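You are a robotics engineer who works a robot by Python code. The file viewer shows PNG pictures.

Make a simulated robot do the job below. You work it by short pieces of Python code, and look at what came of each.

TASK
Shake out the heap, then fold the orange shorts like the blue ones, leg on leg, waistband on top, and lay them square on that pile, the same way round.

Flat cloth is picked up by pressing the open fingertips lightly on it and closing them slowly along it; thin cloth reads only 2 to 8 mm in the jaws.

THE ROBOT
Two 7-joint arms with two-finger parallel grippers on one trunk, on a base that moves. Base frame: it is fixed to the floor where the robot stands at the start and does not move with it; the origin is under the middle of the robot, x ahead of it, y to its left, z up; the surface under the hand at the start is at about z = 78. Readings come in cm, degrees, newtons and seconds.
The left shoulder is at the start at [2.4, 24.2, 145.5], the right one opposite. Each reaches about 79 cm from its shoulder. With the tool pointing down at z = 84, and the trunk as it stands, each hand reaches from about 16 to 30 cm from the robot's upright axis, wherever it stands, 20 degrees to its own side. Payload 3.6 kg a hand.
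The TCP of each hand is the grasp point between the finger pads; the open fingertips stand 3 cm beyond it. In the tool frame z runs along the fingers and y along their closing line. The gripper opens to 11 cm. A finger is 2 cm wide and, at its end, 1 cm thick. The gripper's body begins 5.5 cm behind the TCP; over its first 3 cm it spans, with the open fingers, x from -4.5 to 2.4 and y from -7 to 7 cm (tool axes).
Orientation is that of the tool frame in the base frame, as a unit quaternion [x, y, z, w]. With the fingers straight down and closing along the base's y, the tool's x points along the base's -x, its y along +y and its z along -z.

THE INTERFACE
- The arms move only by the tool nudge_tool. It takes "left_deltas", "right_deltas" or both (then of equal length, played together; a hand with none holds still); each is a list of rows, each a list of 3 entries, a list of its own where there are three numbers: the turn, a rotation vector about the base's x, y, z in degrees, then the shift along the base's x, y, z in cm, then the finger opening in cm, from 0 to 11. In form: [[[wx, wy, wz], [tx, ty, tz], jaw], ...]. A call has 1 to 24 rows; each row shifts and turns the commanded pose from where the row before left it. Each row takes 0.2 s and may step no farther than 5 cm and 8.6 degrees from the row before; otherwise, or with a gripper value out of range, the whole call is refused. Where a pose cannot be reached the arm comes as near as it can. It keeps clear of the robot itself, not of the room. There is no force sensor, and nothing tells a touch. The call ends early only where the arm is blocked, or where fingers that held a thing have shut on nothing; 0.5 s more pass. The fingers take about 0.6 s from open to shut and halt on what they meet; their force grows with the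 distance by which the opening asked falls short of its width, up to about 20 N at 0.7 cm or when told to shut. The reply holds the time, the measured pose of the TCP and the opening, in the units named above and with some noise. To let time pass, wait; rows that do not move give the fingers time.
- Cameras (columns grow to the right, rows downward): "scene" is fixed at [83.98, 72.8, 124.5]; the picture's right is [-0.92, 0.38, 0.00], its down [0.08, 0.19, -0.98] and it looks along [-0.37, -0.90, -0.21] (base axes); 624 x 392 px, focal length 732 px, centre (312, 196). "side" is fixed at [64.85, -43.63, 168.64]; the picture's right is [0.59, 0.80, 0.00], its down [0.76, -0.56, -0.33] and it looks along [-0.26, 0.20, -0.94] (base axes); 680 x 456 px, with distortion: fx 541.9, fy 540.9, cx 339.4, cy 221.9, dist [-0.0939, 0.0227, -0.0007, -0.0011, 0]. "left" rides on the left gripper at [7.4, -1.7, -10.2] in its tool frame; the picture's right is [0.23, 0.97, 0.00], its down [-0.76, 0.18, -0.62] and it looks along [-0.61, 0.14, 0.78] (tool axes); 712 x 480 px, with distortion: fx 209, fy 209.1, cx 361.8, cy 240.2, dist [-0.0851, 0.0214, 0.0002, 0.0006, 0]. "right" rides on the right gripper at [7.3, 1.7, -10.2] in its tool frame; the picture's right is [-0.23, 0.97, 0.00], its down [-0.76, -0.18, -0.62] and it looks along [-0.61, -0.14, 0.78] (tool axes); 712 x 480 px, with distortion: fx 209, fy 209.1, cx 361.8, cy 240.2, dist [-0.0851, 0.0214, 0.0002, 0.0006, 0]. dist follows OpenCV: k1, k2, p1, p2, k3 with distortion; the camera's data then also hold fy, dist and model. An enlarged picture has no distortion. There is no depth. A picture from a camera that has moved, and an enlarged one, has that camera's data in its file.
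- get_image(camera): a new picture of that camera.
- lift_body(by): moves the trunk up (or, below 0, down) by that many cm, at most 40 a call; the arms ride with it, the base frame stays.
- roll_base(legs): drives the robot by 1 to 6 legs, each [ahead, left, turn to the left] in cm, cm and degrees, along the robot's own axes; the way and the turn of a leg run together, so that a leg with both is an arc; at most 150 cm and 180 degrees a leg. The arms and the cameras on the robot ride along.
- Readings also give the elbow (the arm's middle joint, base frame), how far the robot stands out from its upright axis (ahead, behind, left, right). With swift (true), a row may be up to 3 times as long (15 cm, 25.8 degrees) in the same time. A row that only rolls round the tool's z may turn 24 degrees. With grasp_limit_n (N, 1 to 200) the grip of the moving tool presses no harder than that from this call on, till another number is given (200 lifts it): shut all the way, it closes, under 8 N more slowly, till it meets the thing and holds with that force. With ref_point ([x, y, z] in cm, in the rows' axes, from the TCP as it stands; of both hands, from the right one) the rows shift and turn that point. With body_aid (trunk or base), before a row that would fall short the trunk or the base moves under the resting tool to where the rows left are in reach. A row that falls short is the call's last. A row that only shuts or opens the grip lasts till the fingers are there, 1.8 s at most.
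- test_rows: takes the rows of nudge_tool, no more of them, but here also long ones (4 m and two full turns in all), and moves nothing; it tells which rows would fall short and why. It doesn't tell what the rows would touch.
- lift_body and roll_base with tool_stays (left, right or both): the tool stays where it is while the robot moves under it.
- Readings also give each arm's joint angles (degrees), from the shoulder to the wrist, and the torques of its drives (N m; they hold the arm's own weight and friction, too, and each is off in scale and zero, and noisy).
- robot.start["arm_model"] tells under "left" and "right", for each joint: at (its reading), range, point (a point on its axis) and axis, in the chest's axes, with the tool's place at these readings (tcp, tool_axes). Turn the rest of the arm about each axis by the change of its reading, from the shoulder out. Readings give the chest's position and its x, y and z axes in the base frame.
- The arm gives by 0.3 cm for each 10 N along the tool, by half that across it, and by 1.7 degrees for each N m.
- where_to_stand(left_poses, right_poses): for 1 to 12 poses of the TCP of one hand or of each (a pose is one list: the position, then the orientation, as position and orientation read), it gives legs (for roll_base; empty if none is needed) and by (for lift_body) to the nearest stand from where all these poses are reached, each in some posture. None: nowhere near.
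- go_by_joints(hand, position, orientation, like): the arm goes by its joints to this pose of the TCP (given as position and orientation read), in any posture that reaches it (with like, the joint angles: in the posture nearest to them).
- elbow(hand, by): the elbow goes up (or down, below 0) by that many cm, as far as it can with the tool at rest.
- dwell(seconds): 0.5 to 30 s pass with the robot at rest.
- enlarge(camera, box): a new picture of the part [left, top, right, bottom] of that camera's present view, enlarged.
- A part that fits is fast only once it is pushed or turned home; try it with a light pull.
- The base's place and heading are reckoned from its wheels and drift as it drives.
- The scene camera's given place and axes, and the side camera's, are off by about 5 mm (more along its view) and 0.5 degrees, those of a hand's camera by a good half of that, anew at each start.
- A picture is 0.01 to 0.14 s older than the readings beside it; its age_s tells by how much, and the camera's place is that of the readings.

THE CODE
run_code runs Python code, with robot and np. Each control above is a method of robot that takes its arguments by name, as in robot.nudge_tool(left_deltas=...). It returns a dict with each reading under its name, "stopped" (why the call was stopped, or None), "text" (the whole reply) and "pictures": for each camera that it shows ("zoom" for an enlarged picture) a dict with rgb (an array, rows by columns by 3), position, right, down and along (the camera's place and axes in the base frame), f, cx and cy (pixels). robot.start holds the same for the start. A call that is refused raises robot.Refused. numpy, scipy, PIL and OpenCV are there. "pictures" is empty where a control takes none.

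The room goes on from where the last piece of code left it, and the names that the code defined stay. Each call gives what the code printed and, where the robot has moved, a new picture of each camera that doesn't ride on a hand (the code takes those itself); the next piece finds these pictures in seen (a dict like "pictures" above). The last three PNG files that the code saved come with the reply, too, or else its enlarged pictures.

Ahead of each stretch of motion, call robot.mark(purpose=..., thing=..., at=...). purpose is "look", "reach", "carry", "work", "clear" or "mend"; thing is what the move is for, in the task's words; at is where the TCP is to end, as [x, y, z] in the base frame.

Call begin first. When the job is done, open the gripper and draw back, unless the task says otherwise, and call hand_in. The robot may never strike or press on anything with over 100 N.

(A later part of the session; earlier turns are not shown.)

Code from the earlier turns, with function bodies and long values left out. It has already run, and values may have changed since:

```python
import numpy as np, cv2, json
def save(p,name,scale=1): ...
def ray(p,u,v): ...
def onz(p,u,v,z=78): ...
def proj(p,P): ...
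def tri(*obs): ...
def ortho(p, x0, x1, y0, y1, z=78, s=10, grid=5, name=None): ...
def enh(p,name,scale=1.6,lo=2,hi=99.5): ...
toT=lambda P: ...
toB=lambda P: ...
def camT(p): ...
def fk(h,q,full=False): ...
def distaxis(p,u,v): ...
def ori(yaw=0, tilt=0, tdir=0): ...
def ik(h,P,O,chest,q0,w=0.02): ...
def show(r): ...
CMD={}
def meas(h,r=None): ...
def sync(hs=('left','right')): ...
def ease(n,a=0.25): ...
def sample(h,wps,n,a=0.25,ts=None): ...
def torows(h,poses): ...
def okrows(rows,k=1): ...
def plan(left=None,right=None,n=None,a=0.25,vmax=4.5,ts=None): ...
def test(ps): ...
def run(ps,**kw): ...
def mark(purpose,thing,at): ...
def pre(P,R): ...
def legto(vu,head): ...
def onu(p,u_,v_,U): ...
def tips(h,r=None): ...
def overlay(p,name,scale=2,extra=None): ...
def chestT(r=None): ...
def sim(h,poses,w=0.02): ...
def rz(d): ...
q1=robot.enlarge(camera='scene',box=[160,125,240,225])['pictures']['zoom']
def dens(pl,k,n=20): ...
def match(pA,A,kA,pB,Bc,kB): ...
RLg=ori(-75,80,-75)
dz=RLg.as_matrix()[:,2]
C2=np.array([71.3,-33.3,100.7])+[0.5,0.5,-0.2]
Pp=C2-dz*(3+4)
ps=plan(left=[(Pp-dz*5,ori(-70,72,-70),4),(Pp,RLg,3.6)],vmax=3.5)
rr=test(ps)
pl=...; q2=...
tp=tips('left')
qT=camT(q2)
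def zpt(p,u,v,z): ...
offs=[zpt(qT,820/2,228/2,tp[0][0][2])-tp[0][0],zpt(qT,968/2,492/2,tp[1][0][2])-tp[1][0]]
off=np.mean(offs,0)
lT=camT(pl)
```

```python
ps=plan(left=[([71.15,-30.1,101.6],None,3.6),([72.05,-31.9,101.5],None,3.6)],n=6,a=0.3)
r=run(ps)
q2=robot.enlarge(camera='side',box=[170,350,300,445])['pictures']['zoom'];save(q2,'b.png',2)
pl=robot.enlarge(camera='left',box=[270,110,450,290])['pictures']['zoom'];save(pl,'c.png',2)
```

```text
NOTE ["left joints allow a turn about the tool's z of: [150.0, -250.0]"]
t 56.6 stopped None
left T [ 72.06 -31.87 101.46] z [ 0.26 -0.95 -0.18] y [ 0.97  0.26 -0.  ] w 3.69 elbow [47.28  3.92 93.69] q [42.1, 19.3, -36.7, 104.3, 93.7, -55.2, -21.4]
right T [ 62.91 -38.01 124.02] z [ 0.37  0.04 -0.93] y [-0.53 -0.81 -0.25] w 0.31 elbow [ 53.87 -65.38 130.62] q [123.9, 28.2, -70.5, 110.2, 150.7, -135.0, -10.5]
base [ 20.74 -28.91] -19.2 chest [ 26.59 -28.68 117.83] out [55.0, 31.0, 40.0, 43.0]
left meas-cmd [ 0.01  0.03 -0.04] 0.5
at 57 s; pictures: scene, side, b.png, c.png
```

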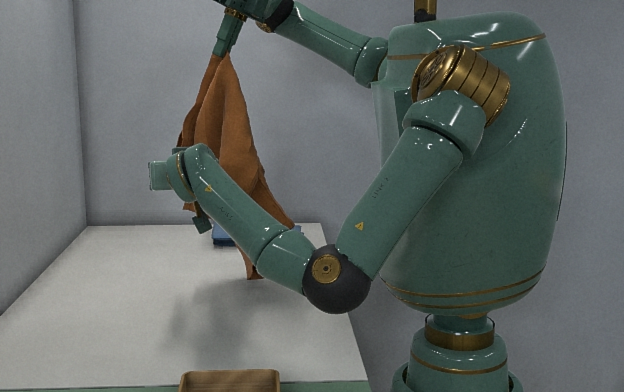

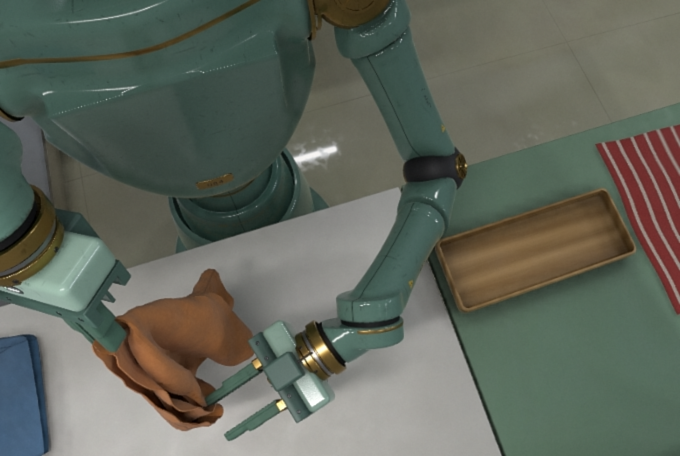

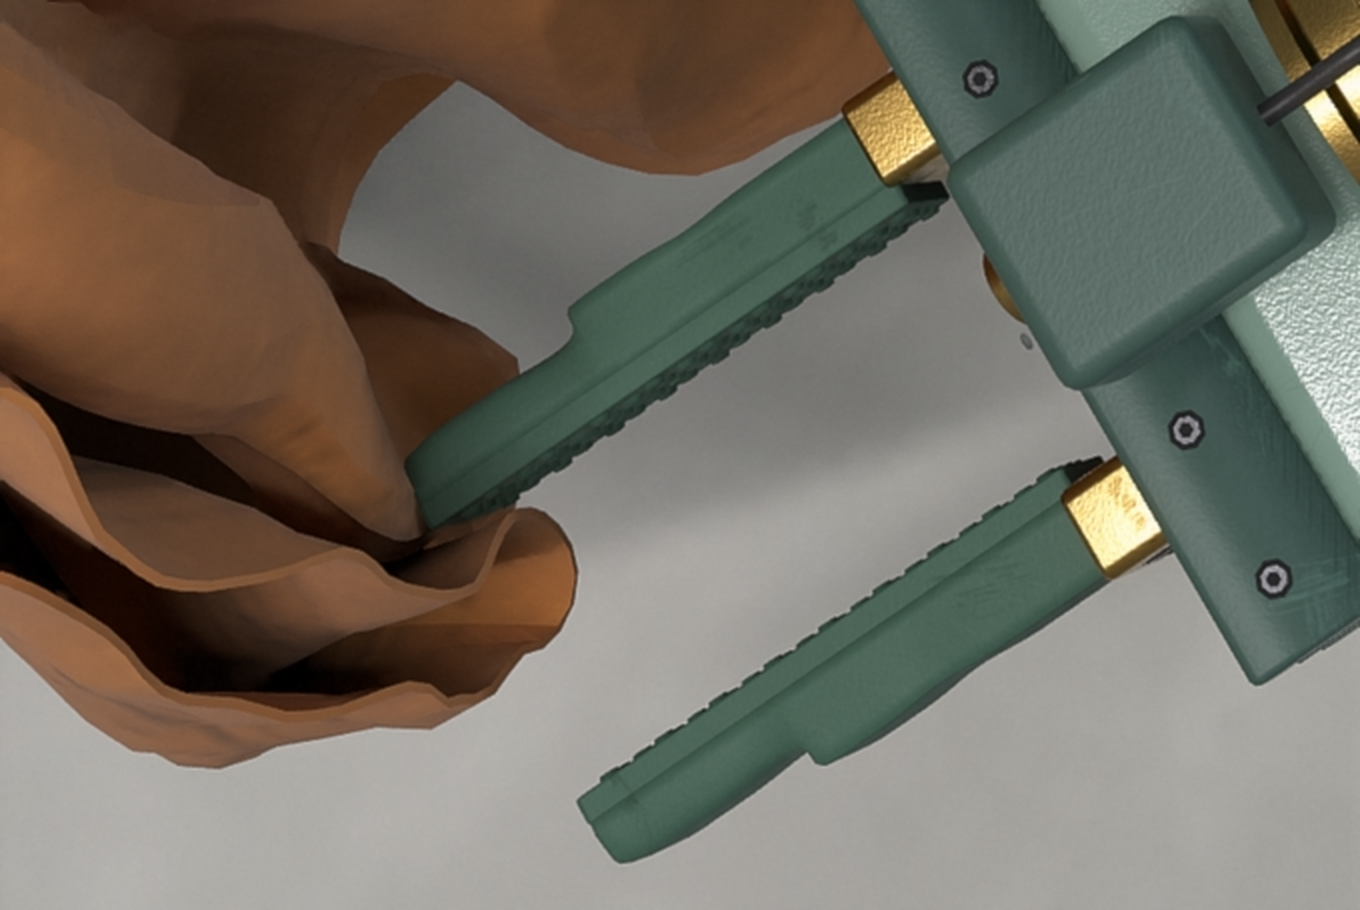

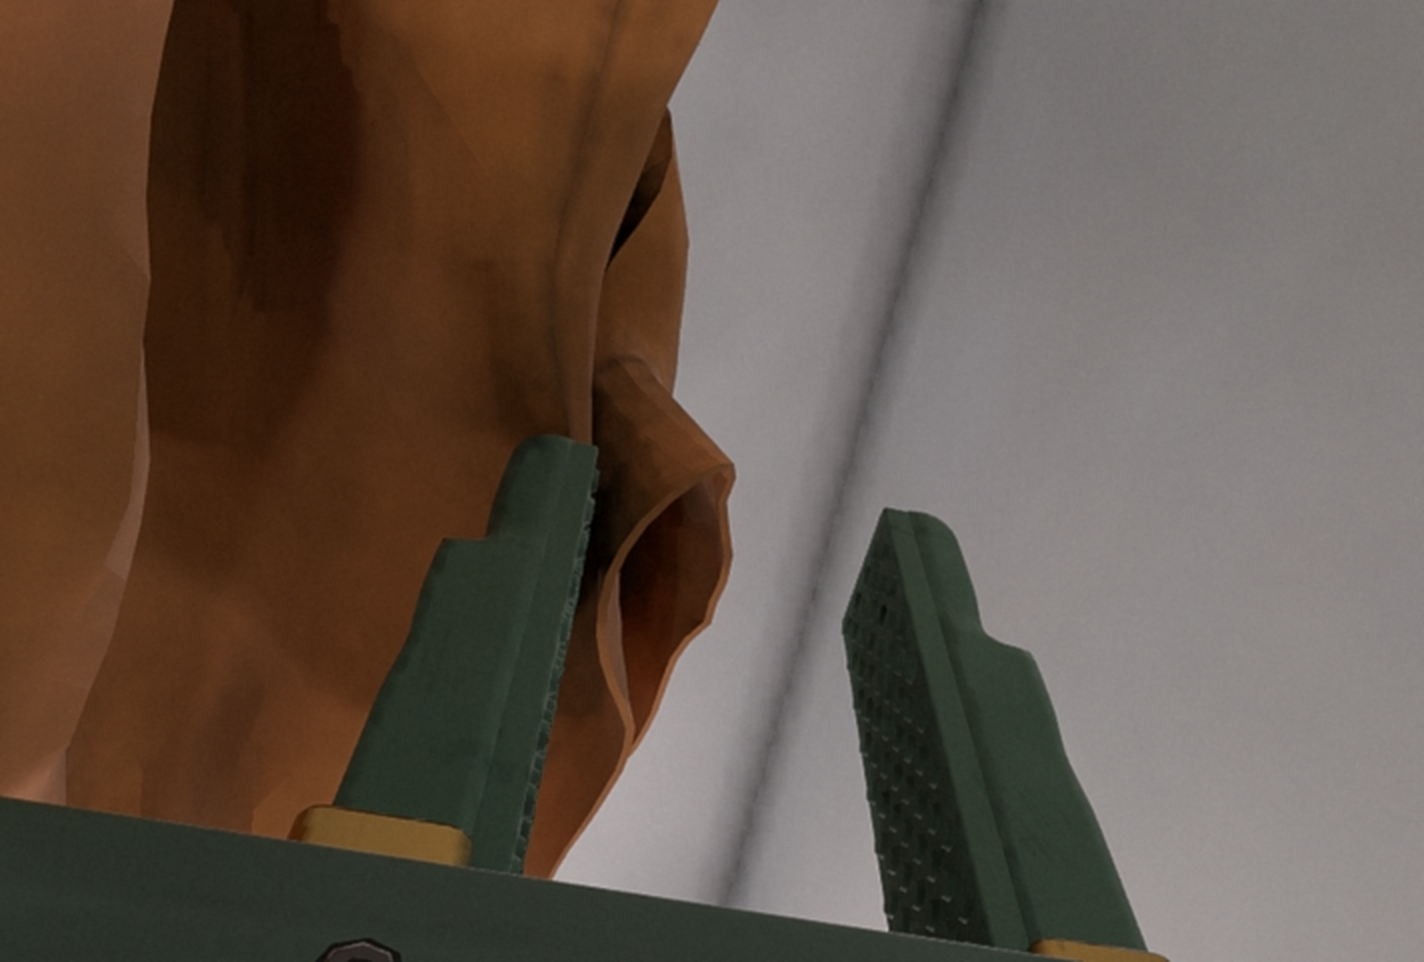

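```python
M=RLg.as_matrix();P0=CMD['left'][0]
ps=plan(left=[(P0+M[:,1]*0.25+M[:,0]*0.3,None,2.6),(P0+M[:,1]*0.35+M[:,0]*0.6+M[:,2]*1.0,None,2.0)],n=4,a=0,ts=[0.5,1])
r=run(ps)
q2=robot.enlarge(camera='side',box=[160,360,290,455])['pictures']['zoom'];save(q2,'b.png',2)
pl=robot.enlarge(camera='left',box=[270,110,450,290])['pictures']['zoom'];save(pl,'c.png',2)
```

```text
NOTE ["left joints allow a turn about the tool's z of: [150.0, -260.0]"]
t 59.7 stopped None
left T [ 72.63 -32.6  100.69] z [ 0.25 -0.95 -0.18] y [0.97 0.26 0.  ] w 2.01 elbow [47.33  3.1  93.59] q [42.2, 17.7, -37.1, 101.8, 94.0, -54.7, -24.2]
right T [ 62.92 -38.03 124.02] z [ 0.37  0.04 -0.93] y [-0.53 -0.81 -0.25] w 0.31 elbow [ 53.87 -65.38 130.62] q [123.9, 28.2, -70.5, 110.2, 150.7, -135.0, -10.5]
base [ 20.74 -28.91] -19.2 chest [ 26.6  -28.69 117.83] out [55.0, 31.0, 39.0, 43.0]
left meas-cmd [ 0.01  0.06 -0.05] 0.4
at 61 s; pictures: scene, side, b.png, c.png
```

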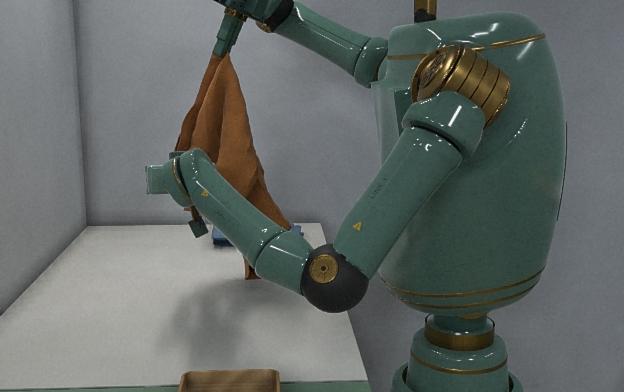

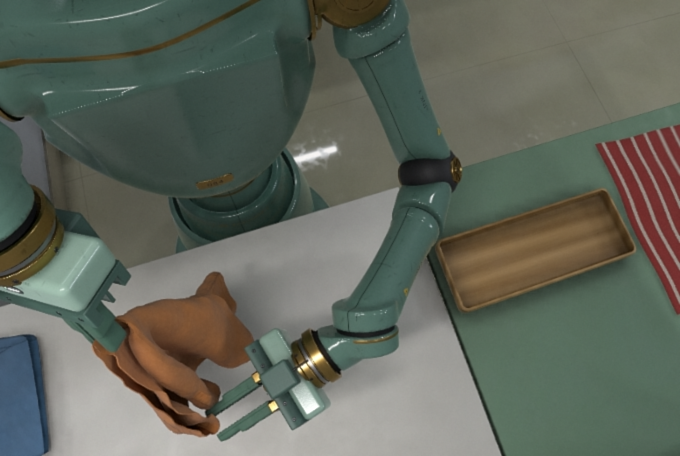

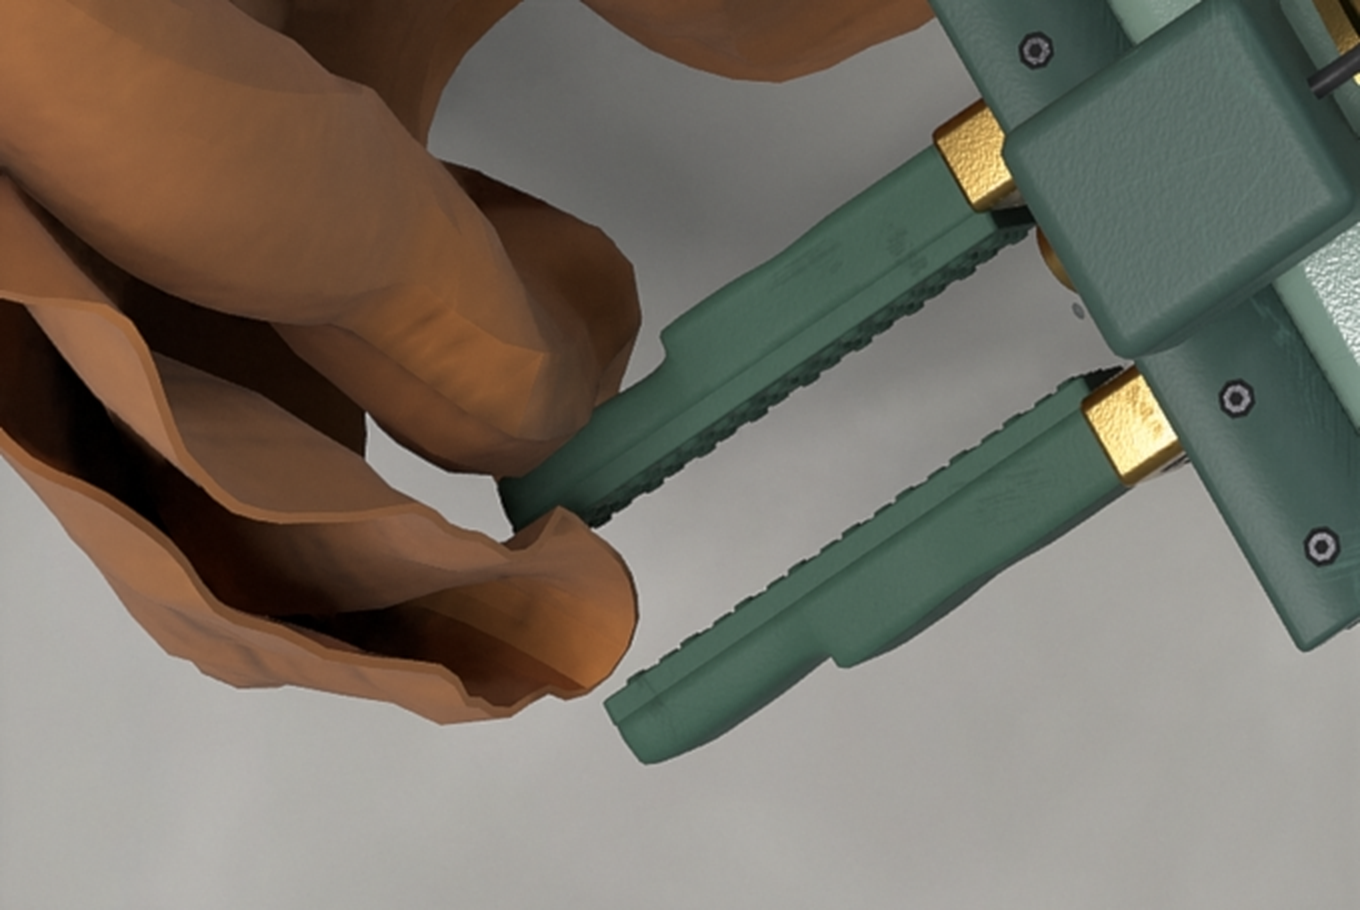

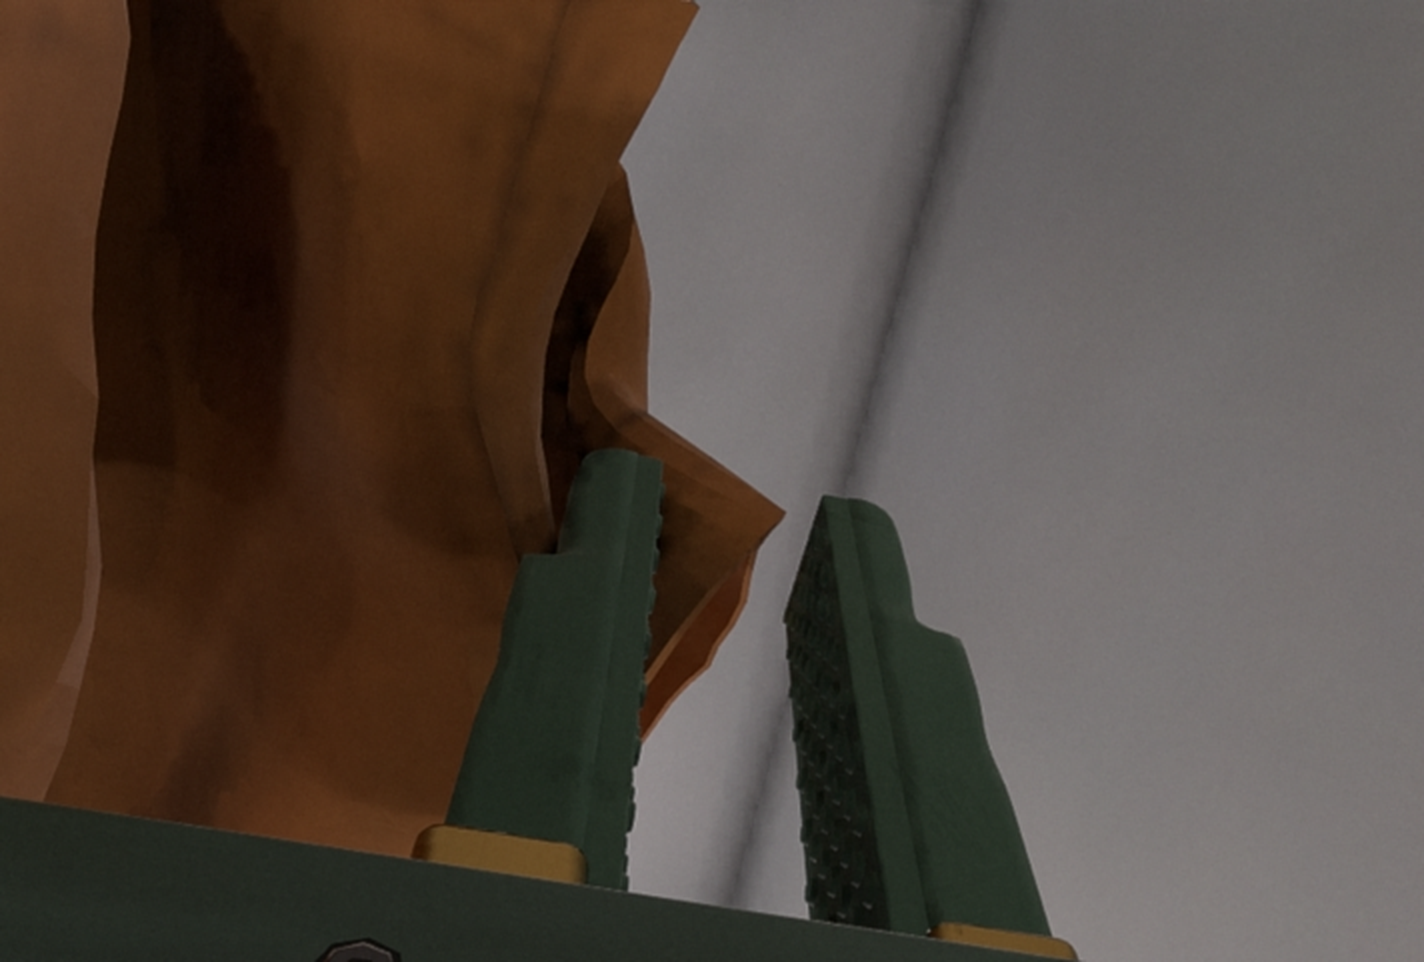

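```python
P0,R0_,_=CMD['left'];tipc=P0+R0_.as_matrix()[:,2]*3
R1=ori(-88,80,-88);z1=R1.as_matrix()[:,2];R05=ori(-80,80,-80)
t1=tipc+np.array([0.1,-0.2,0]);t2=tipc+np.array([-0.1,-1.9,-0.2])
ps={'left':[(t1-3*R05.as_matrix()[:,2],R05,3.4),((t1+t2)/2-3*ori(-85,80,-85).as_matrix()[:,2],ori(-85,80,-85),3.4),(t2-3*z1,R1,3.4)]}
r=run(ps)
q2=robot.enlarge(camera='side',box=[160,360,290,455])['pictures']['zoom'];save(q2,'b.png',2)
pl=robot.enlarge(camera='left',box=[270,110,450,290])['pictures']['zoom'];save(pl,'c.png',2)
```

```text
NOTE ["left joints allow a turn about the tool's z of: [140.0, -250.0]"]
t 63.1 stopped None
left T [ 73.24 -34.43 100.5 ] z [ 0.03 -0.98 -0.18] y [ 1.    0.03 -0.01] w 3.41 elbow [50.45  0.88 95.62] q [49.1, 13.7, -38.5, 88.0, 114.7, -66.2, -37.3]
right T [ 62.9  -38.01 124.03] z [ 0.37  0.04 -0.93] y [-0.53 -0.81 -0.25] w 0.31 elbow [ 53.87 -65.38 130.62] q [123.9, 28.2, -70.5, 110.1, 150.7, -135.0, -10.5]
base [ 20.74 -28.91] -19.2 chest [ 26.59 -28.67 117.83] out [57.0, 31.0, 37.0, 43.0]
left meas-cmd [ 0.06  0.03 -0.04] 0.4
at 64 s; pictures: scene, side, b.png, c.png
```

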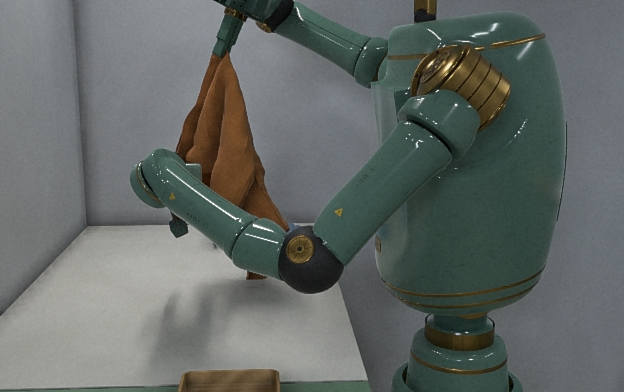

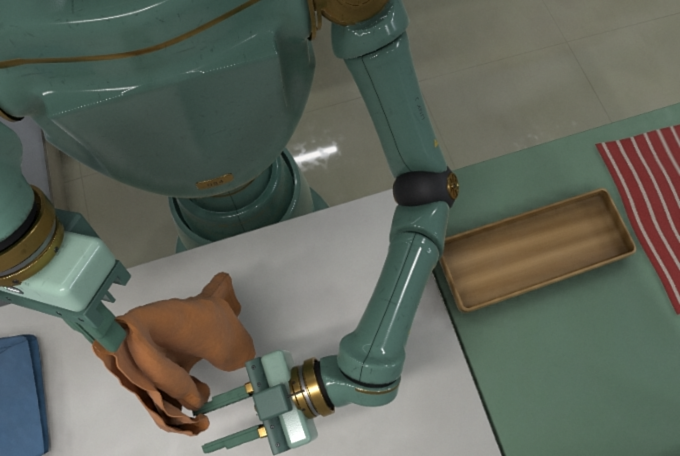

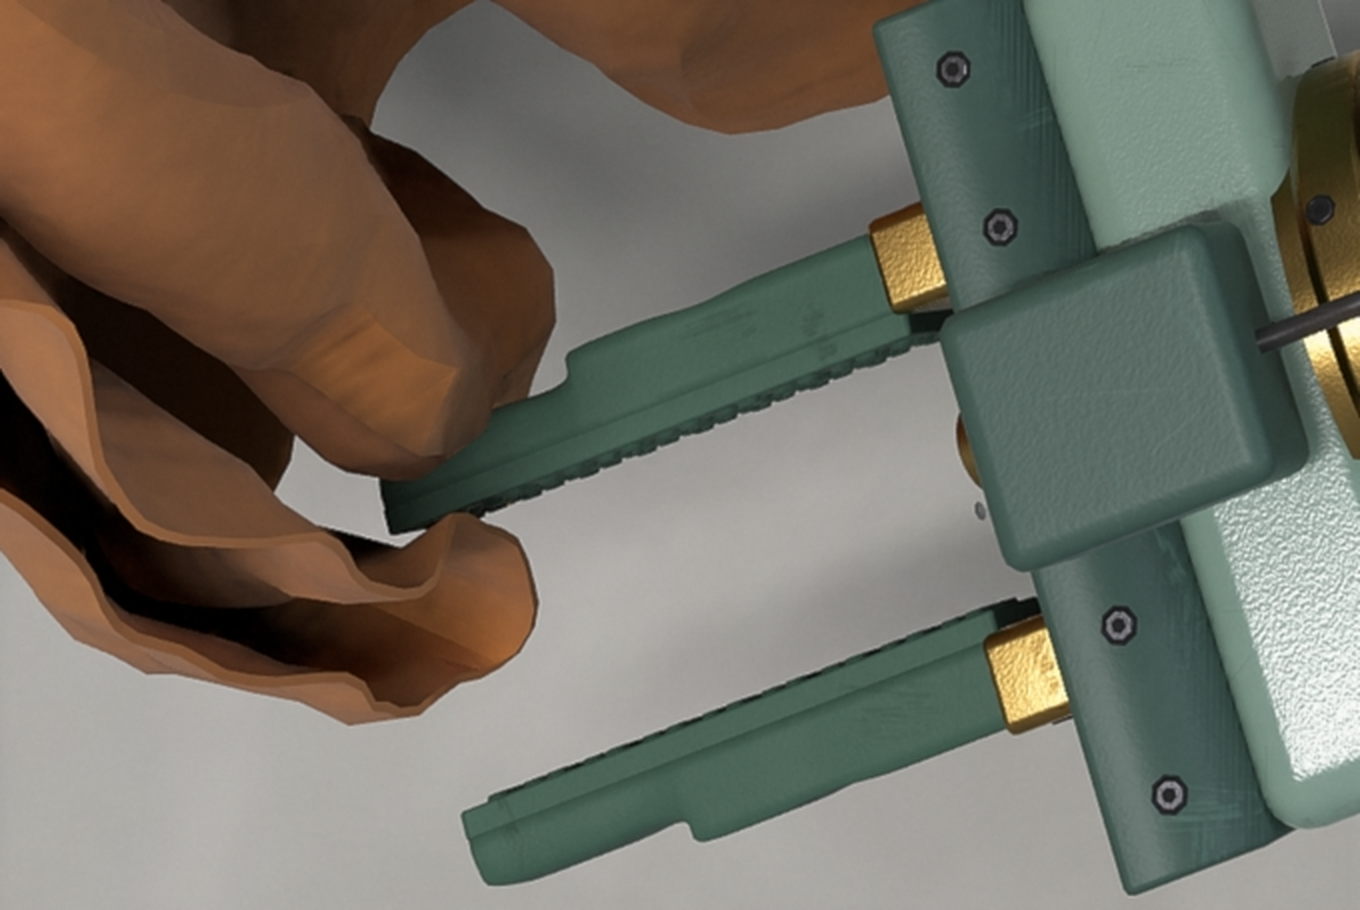

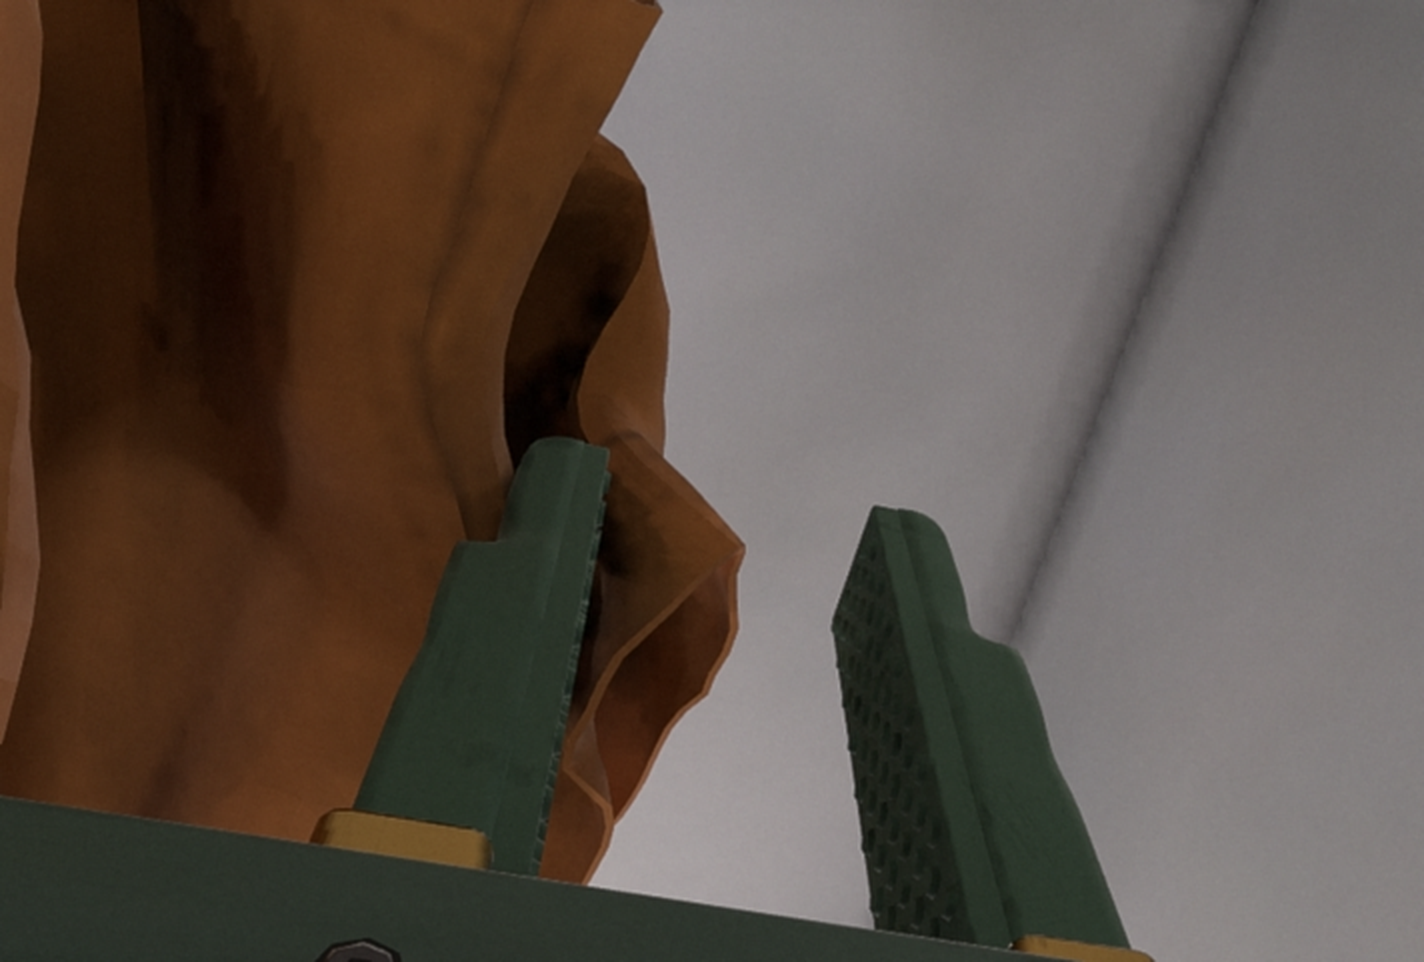

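```python
P0,R0_,_=CMD['left'];M=R0_.as_matrix()
ps=plan(left=[(P0-M[:,1]*2.0+M[:,2]*0.5,None,0)],n=5,a=0)
r=run(ps)
q2=robot.enlarge(camera='side',box=[160,360,290,455])['pictures']['zoom'];save(q2,'b.png',2)
pl=robot.enlarge(camera='left',box=[270,110,450,290])['pictures']['zoom'];save(pl,'c.png',2)
```

```text
NOTE ["left joints allow a turn about the tool's z of: [140.0, -250.0]"]
t 66.0 stopped None
left T [ 71.23 -34.96 100.39] z [ 0.03 -0.98 -0.18] y [ 1.    0.04 -0.01] w 0.28 elbow [49.43  1.4  94.8 ] q [46.9, 14.8, -39.6, 93.2, 111.3, -63.9, -34.6]
right T [ 62.93 -38.02 124.02] z [ 0.37  0.04 -0.93] y [-0.53 -0.81 -0.25] w 0.31 elbow [ 53.87 -65.38 130.62] q [123.9, 28.2, -70.5, 110.1, 150.7, -135.0, -10.5]
base [ 20.74 -28.91] -19.2 chest [ 26.6  -28.68 117.83] out [55.0, 31.0, 38.0, 43.0]
left meas-cmd [ 0.03  0.06 -0.06] 0.5
at 67 s; pictures: scene, side, b.png, c.png
```

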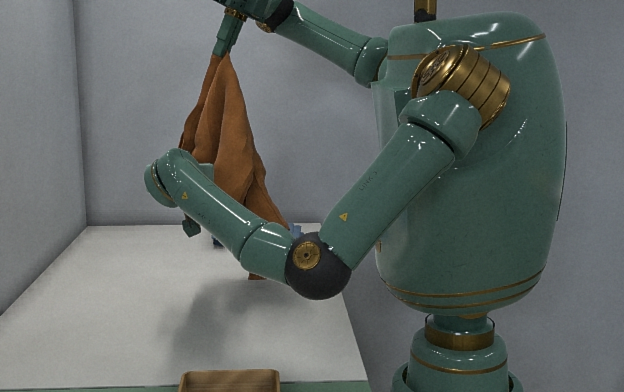

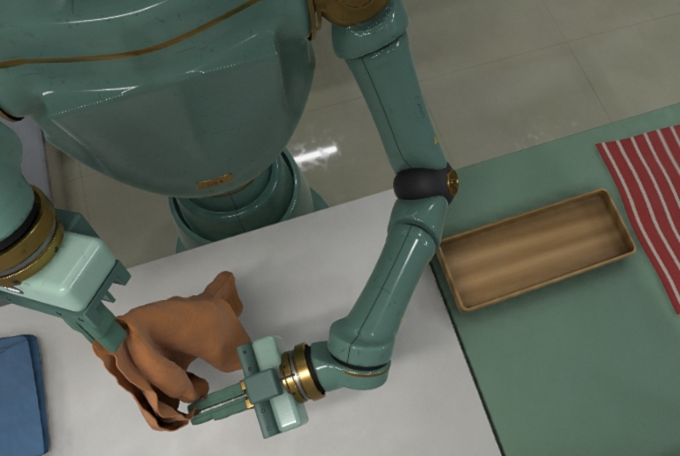

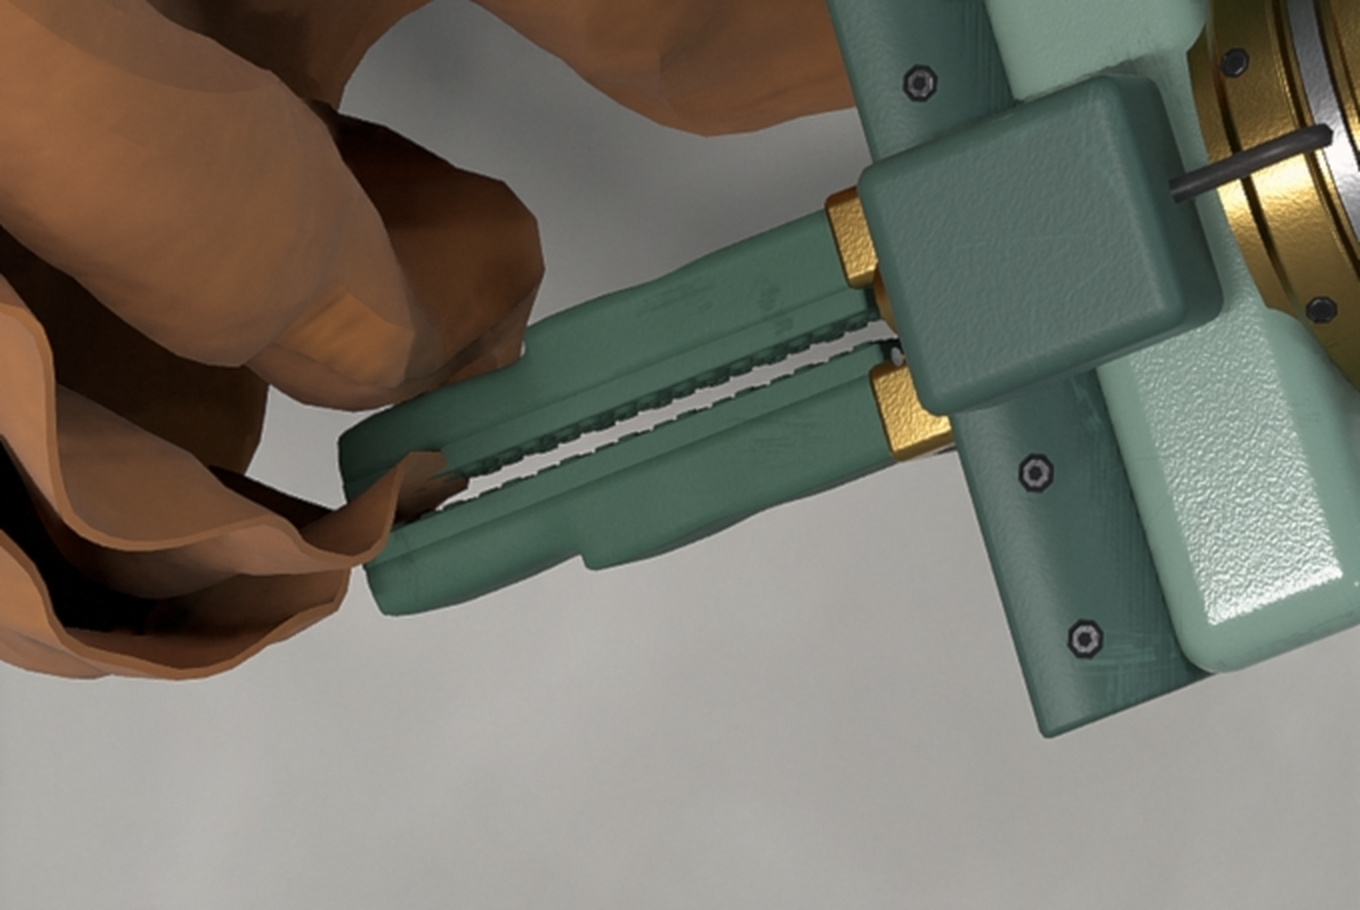

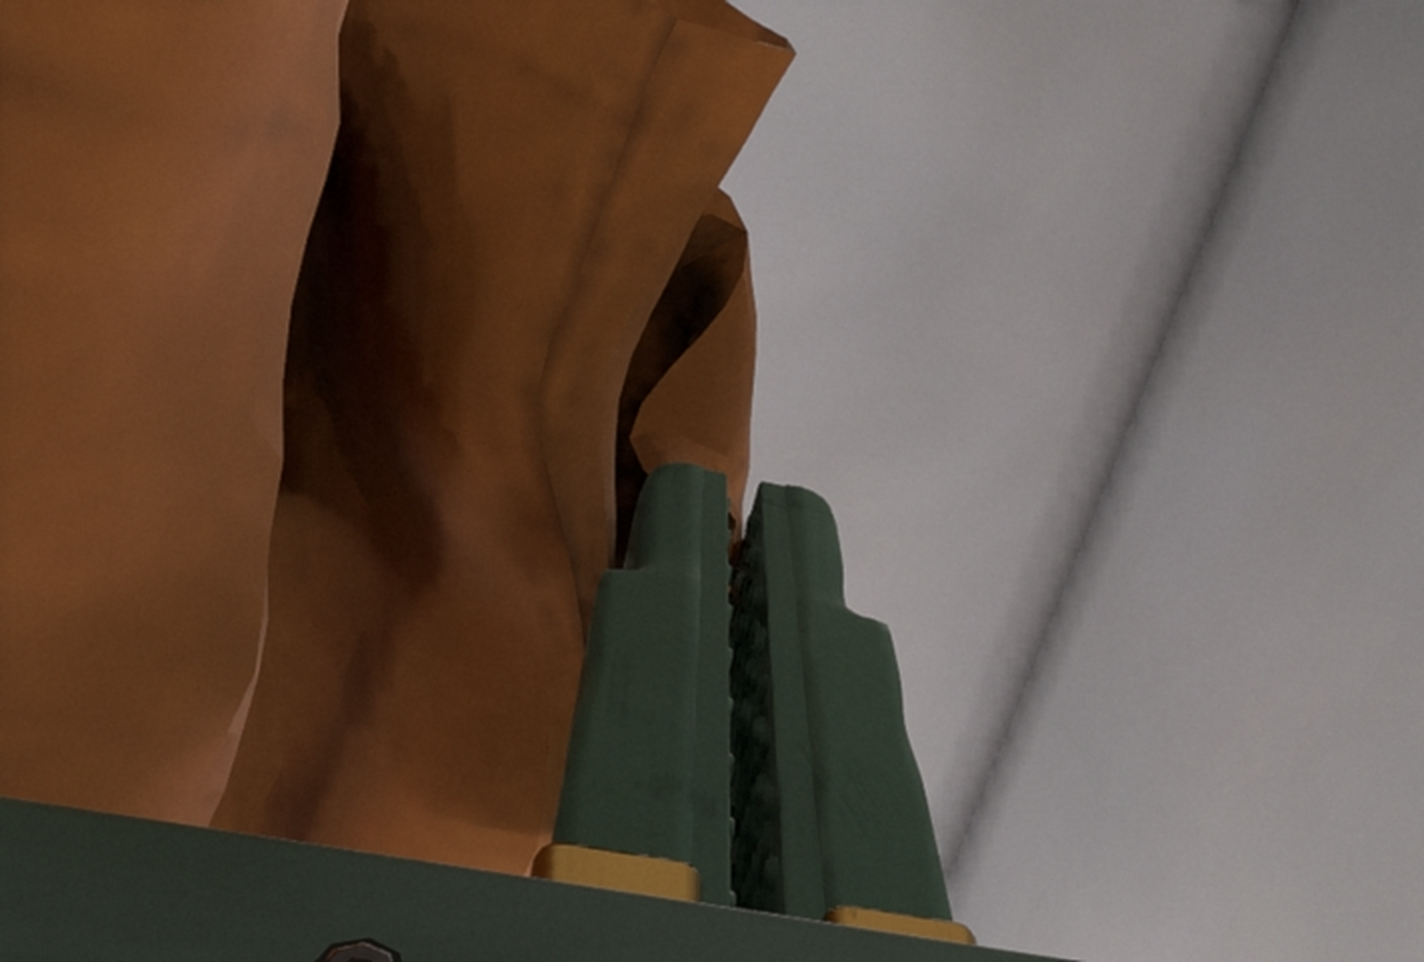

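```python
def tp_(tip,R,j=0): return (np.array(tip,float)-3*R.as_matrix()[:,2],R,j)
def tipof(p): return p[0]+3*p[1].as_matrix()[:,2]
def chain(*stages):
    # stages: dicts for plan(); returns concatenated poses without changing CMD
    keep={h:list(CMD[h]) for h in CMD};out={'left':[],'right':[]};parts=[]
    for st in stages:
        ps=plan(**st);parts.append(ps);n=len(next(iter(ps.values())))
        for h in out:
            out[h]+=ps.get(h,[tuple(CMD[h])]*n);CMD[h]=list(out[h][-1])
    CMD.update(keep);return out,parts
S1=dict(left=[tp_([76,-37,107],ori(-130,62,-85)),tp_([77.5,-39,117],ori(-175,45,-75))],right=[tp_([60,-39,120],ori(160,22,25)),tp_([55.5,-40,117],ori(180,25,45))])
for uend in (-14,-19):
  S3=dict(left=[tp_([77.5,uend-32,111],ori(-180,50,-75)),tp_([77.5,uend,79.5],ori(-180,35,-75))],right=[tp_([55.5,uend-32,111],ori(200,20,50)),tp_([55.5,uend,79.5],ori(260,25,60))])
  al,parts=chain(S1,S3);test(al)
  for h in al:
    for (q,e,el),p in list(zip(sim(h,al[h]),al[h]))[2::4]: print(h,tipof(p).round(0),q.round(0),round(e,2),el.round(0))
```

```text
38 rows: right hand would fall short: row 15, 16, 17, 18, 19, 20 (row 15: joint 4 at its end (1 is at the shoulder); short by 0.7 cm and 1.0 degrees; another posture of the arm reaches the last pose; with body_aid the robot looks for a place from which the rows are in reach)
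left [ 73. -38. 102.] [ 53.  14. -40.  91. 111. -69. -40.] 0.0 [52.  1. 97.]
left [ 76. -37. 107.] [ 67.  13. -42.  87. 108. -81. -52.] 0.0 [ 56.   0. 103.]
left [ 77. -38. 113.] [ 83.   9. -45.  81. 110. -95. -68.] 0.0 [ 59.  -2. 111.]
left [ 78. -39. 117.] [  92.    4.  -47.   76.  109. -101.  -79.] 0.0 [ 60.  -5. 116.]
left [ 77. -44. 114.] [ 87.  -2. -48.  73.  99. -93. -86.] 0.0 [ 60.  -8. 113.]
left [ 77. -46. 106.] [ 78.  -3. -51.  74.  91. -86. -93.] 0.0 [ 58.  -8. 108.]
left [ 77. -42.  98.] [ 70.   2. -53.  77.  88. -85. -97.] 0.0 [ 57.  -6. 104.]
left [ 77. -34.  89.] [  61.   14.  -53.   82.   88.  -83. -106.] 0.0 [ 54.   0. 100.]
left [ 77. -20.  82.] [  52.   28.  -48.   83.   94.  -82. -123.] 0.0 [50.  8. 98.]
right [ 63. -38. 121.] [ 122.   30.  -68.  113.  151. -135.  -13.] 0.0 [ 54. -66. 130.]
right [ 60. -39. 120.] [ 117.   34.  -61.  121.  153. -133.  -21.] 0.0 [ 54. -69. 127.]
right [ 57. -40. 118.] [ 110.   37.  -53.  129.  153. -132.  -29.] 0.0 [ 54. -70. 124.]
right [ 56. -40. 117.] [ 104.   39.  -48.  134.  153. -131.  -35.] 0.0 [ 53. -71. 122.]
right [ 56. -44. 114.] [  95.   46.  -42.  137.  156. -134.  -48.] 0.0 [ 51. -74. 118.]
right [ 56. -46. 108.] [  72.   42.  -29.  142.  162. -155.  -54.] 0.32 [ 51. -73. 109.]
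right [ 56. -42. 100.] [  54.   32.  -32.  142.  146. -162.  -71.] 2.03 [ 49. -68. 100.]
right [ 56. -33.  91.] [  33.   14.  -42.  139.  108. -162. -101.] 0.0 [ 43. -58.  90.]
right [ 56. -19.  82.] [  28.   -0.  -58.  115.   59. -124. -147.] 0.0 [ 40. -50.  89.]
39 rows: right hand would fall short: row 16, 17, 18, 19, 20, 21, 22, 23 (row 16: joint 4 at its end (1 is at the shoulder); short by 2.8 cm and 6.0 degrees; another posture of the arm reaches the last pose; with body_aid the robot looks for a place from which the rows are in reach)
left [ 73. -38. 102.] [ 53.  14. -40.  91. 111. -69. -40.] 0.0 [52.  1. 97.]
left [ 76. -37. 107.] [ 67.  13. -42.  87. 108. -81. -52.] 0.0 [ 56.   0. 103.]
left [ 77. -38. 113.] [ 83.   9. -45.  81. 110. -95. -68.] 0.0 [ 59.  -2. 111.]
left [ 78. -39. 117.] [  92.    4.  -47.   76.  109. -101.  -79.] 0.0 [ 60.  -5. 116.]
left [ 77. -46. 115.] [ 90.  -5. -48.  69. 100. -94. -85.] 0.0 [ 60. -10. 115.]
left [ 77. -51. 109.] [ 84. -11. -51.  63.  90. -83. -94.] 0.0 [ 58. -13. 112.]
left [ 77. -49. 102.] [ 77.  -8. -55.  66.  87. -82. -96.] 0.0 [ 58. -11. 108.]
left [ 77. -42.  93.] [  68.    3.  -57.   75.   86.  -82. -100.] 0.0 [ 56.  -6. 103.]
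left [ 77. -28.  84.] [  57.   20.  -54.   82.   89.  -80. -113.] 0.0 [53.  4. 99.]
left [ 78. -19.  80.] [  52.   29.  -50.   80.   94.  -78. -126.] 0.0 [50.  8. 98.]
right [ 63. -38. 121.] [ 122.   30.  -68.  113.  151. -135.  -13.] 0.0 [ 54. -66. 130.]
right [ 60. -39. 120.] [ 117.   34.  -61.  121.  153. -133.  -21.] 0.0 [ 54. -69. 127.]
right [ 57. -40. 118.] [ 110.   37.  -53.  129.  153. -132.  -29.] 0.0 [ 54. -70. 124.]
right [ 56. -40. 117.] [ 104.   39.  -48.  134.  153. -131.  -35.] 0.0 [ 53. -71. 122.]
right [ 56. -46. 115.] [  94.   51.  -39.  137.  159. -135.  -51.] 0.0 [ 49. -76. 118.]
right [ 56. -51. 109.] [  69.   57.  -24.  141.  156. -140.  -75.] 0.0 [ 45. -79. 111.]
right [ 56. -49. 101.] [  47.   42.  -15.  142.  156. -162.  -79.] 2.07 [ 45. -73. 101.]
right [ 56. -42.  93.] [  31.   25.  -25.  142.  125. -162. -104.] 1.85 [ 41. -65.  92.]
right [ 56. -28.  84.] [  17.    5.  -42.  129.   68. -137. -150.] 0.0 [ 35. -53.  87.]
right [ 56. -19.  80.] [  23.   -1.  -56.  111.   51. -116. -161.] 0.0 [ 37. -50.  88.]
at 68 s; pictures: scene, side
```

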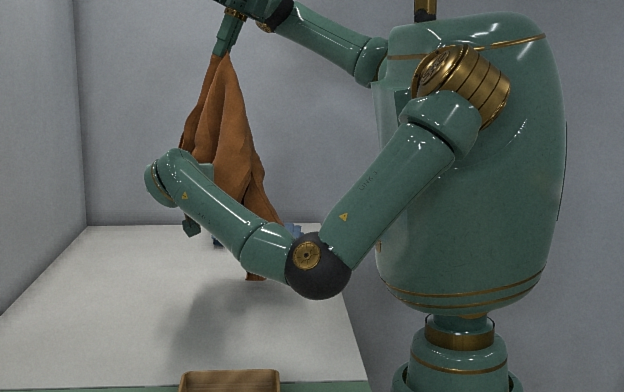

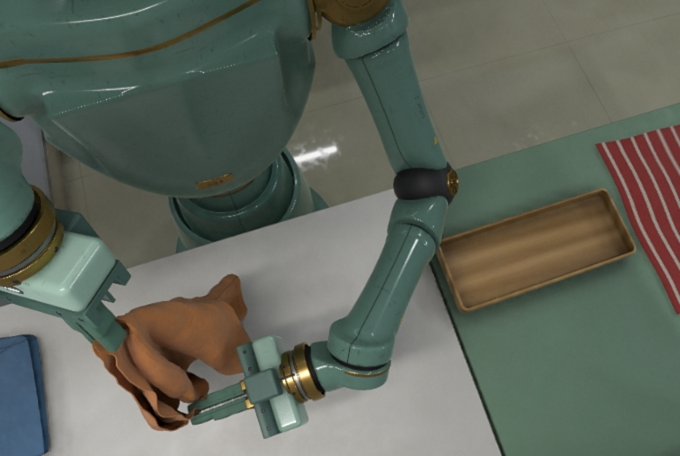

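```python
S1=dict(left=[tp_([77,-37.5,107],ori(-130,62,-82)),tp_([79.5,-40,117],ori(-175,47,-70))],right=[tp_([61,-39,120],ori(160,20,30)),tp_([57.5,-40,117],ori(180,20,55))])
S3=dict(left=[tp_([80,-45,111],ori(-180,50,-65)),tp_([78.5,-13,79.5],ori(-180,35,-65))],right=[tp_([58,-45,111],ori(195,14,80)),tp_([56.5,-13,79.5],ori(255,15,90))])
al,parts=chain(S1,S3);rr=test(al)
for h in al:
    for (q,e,el),p in list(zip(sim(h,al[h]),al[h]))[2::4]: print(h,tipof(p).round(0),q.round(0),round(e,2),el.round(0))
print([round(float(np.linalg.norm(tipof(a)-tipof(b))),1) for a,b in zip(al['left'],al['right'])])
```

```text
37 rows: every row is in reach
left [ 73. -38. 101.] [ 52.  14. -40.  91. 110. -68. -39.] 0.0 [52.  1. 97.]
left [ 76. -38. 106.] [ 66.  13. -42.  87. 105. -78. -52.] 0.0 [ 56.   0. 102.]
left [ 79. -38. 112.] [ 80.   8. -45.  80. 105. -89. -68.] 0.0 [ 59.  -2. 109.]
left [ 79. -40. 117.] [ 91.   3. -47.  74. 103. -96. -82.] 0.0 [ 60.  -5. 115.]
left [ 80. -43. 114.] [ 88.  -1. -49.  73.  95. -91. -88.] 0.0 [ 60.  -8. 114.]
left [ 80. -45. 106.] [ 79.  -1. -53.  75.  84. -83. -94.] 0.0 [ 59.  -8. 109.]
left [ 80. -41.  96.] [ 70.   5. -56.  78.  81. -80. -99.] 0.0 [ 57.  -5. 104.]
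left [ 79. -31.  87.] [  60.   18.  -55.   84.   82.  -77. -109.] 0.0 [ 54.   3. 100.]
left [ 79. -17.  81.] [  51.   33.  -50.   85.   90.  -74. -127.] 0.0 [49. 11. 99.]
right [ 63. -38. 121.] [ 122.   30.  -68.  112.  151. -135.  -14.] 0.0 [ 54. -66. 130.]
right [ 61. -39. 120.] [ 116.   33.  -61.  117.  154. -134.  -22.] 0.0 [ 54. -68. 127.]
right [ 59. -40. 119.] [ 110.   36.  -55.  122.  156. -134.  -31.] 0.0 [ 54. -69. 124.]
right [ 58. -40. 117.] [ 104.   37.  -51.  125.  157. -133.  -38.] 0.0 [ 54. -70. 122.]
right [ 58. -43. 115.] [  98.   42.  -48.  126.  159. -136.  -47.] 0.0 [ 53. -72. 119.]
right [ 58. -45. 107.] [  80.   43.  -43.  129.  156. -143.  -64.] 0.0 [ 52. -73. 112.]
right [ 58. -40.  98.] [  60.   32.  -41.  132.  142. -151.  -77.] 0.0 [ 51. -68. 102.]
right [ 57. -30.  89.] [  42.   10.  -46.  122.  119. -162.  -94.] 0.0 [ 47. -56.  93.]
right [ 57. -16.  81.] [  33.  -12.  -52.   96.   72. -135. -140.] 0.0 [ 42. -44.  91.]
[22.3, 22.1, 21.8, 21.5, 21.3, 21.1, 20.9, 20.8, 20.6, 20.6, 20.7, 20.9, 21.3, 21.6, 21.8, 22.0, 22.0, 22.0, 22.0, 22.0, 22.0, 22.0, 22.0, 22.0, 22.0, 22.0, 22.0, 22.0, 22.0, 22.0, 22.0, 22.0, 22.0, 22.0, 22.0, 22.0, 22.0]
at 68 s; pictures: scene, side
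```

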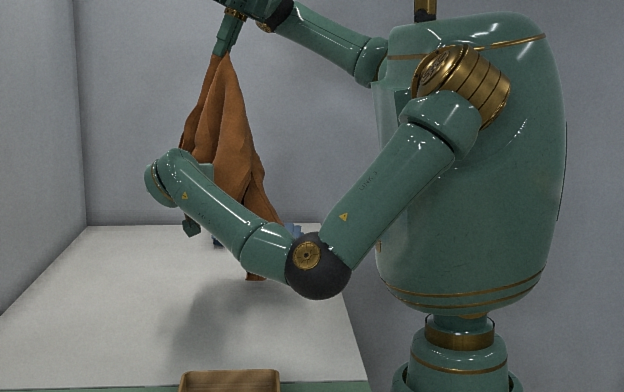

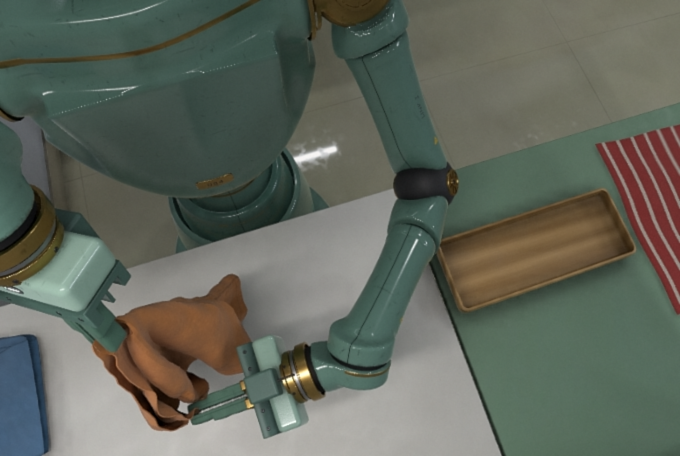

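```python
S1=dict(left=[tp_([77.5,-37.5,107],ori(-130,62,-82)),tp_([80.3,-40,118],ori(-175,47,-70))],right=[tp_([61,-39,120.5],ori(160,20,30)),tp_([57.3,-40,118],ori(180,20,55))])
ps=plan(**S1)
mark('work','shake out the orange shorts: spread the waistband',ps['left'][-1][0])
r=run(ps)
q1=robot.enlarge(camera='scene',box=[90,30,340,300])['pictures']['zoom'];save(q1,'a.png',2.2)
pl=robot.get_image(camera='left')['pictures']['left'];save(pl,'l.png',1.5)
pr=robot.get_image(camera='right')['pictures']['right'];save(pr,'r.png',1.5)
```

```text
NOTE ["left joints allow a turn about the tool's z of: [90.0, -290.0]", "right joints allow a turn about the tool's z of: [260.0, -140.0]"]
t 71.5 stopped None
left T [ 79.58 -37.84 119.93] z [ 0.25 -0.68 -0.68] y [-0.02 -0.71  0.7 ] w 0.28 elbow [ 60.    -6.08 116.5 ] q [93.3, 1.6, -46.9, 70.0, 103.6, -97.0, -84.8]
right T [ 56.64 -40.93 120.88] z [ 0.2   0.28 -0.94] y [ 0.03 -0.96 -0.28] w 0.31 elbow [ 53.13 -70.91 123.59] q [108.6, 39.0, -53.6, 124.7, 156.6, -129.0, -42.1]
base [ 20.74 -28.91] -19.2 chest [ 26.61 -28.68 117.89] out [65.0, 31.0, 31.0, 49.0]
left meas-cmd [ 0.03  0.09 -0.12] 0.3
right meas-cmd [-0.07 -0.09  0.06] 0.1
at 73 s; pictures: scene, side, a.png, l.png, r.png
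```

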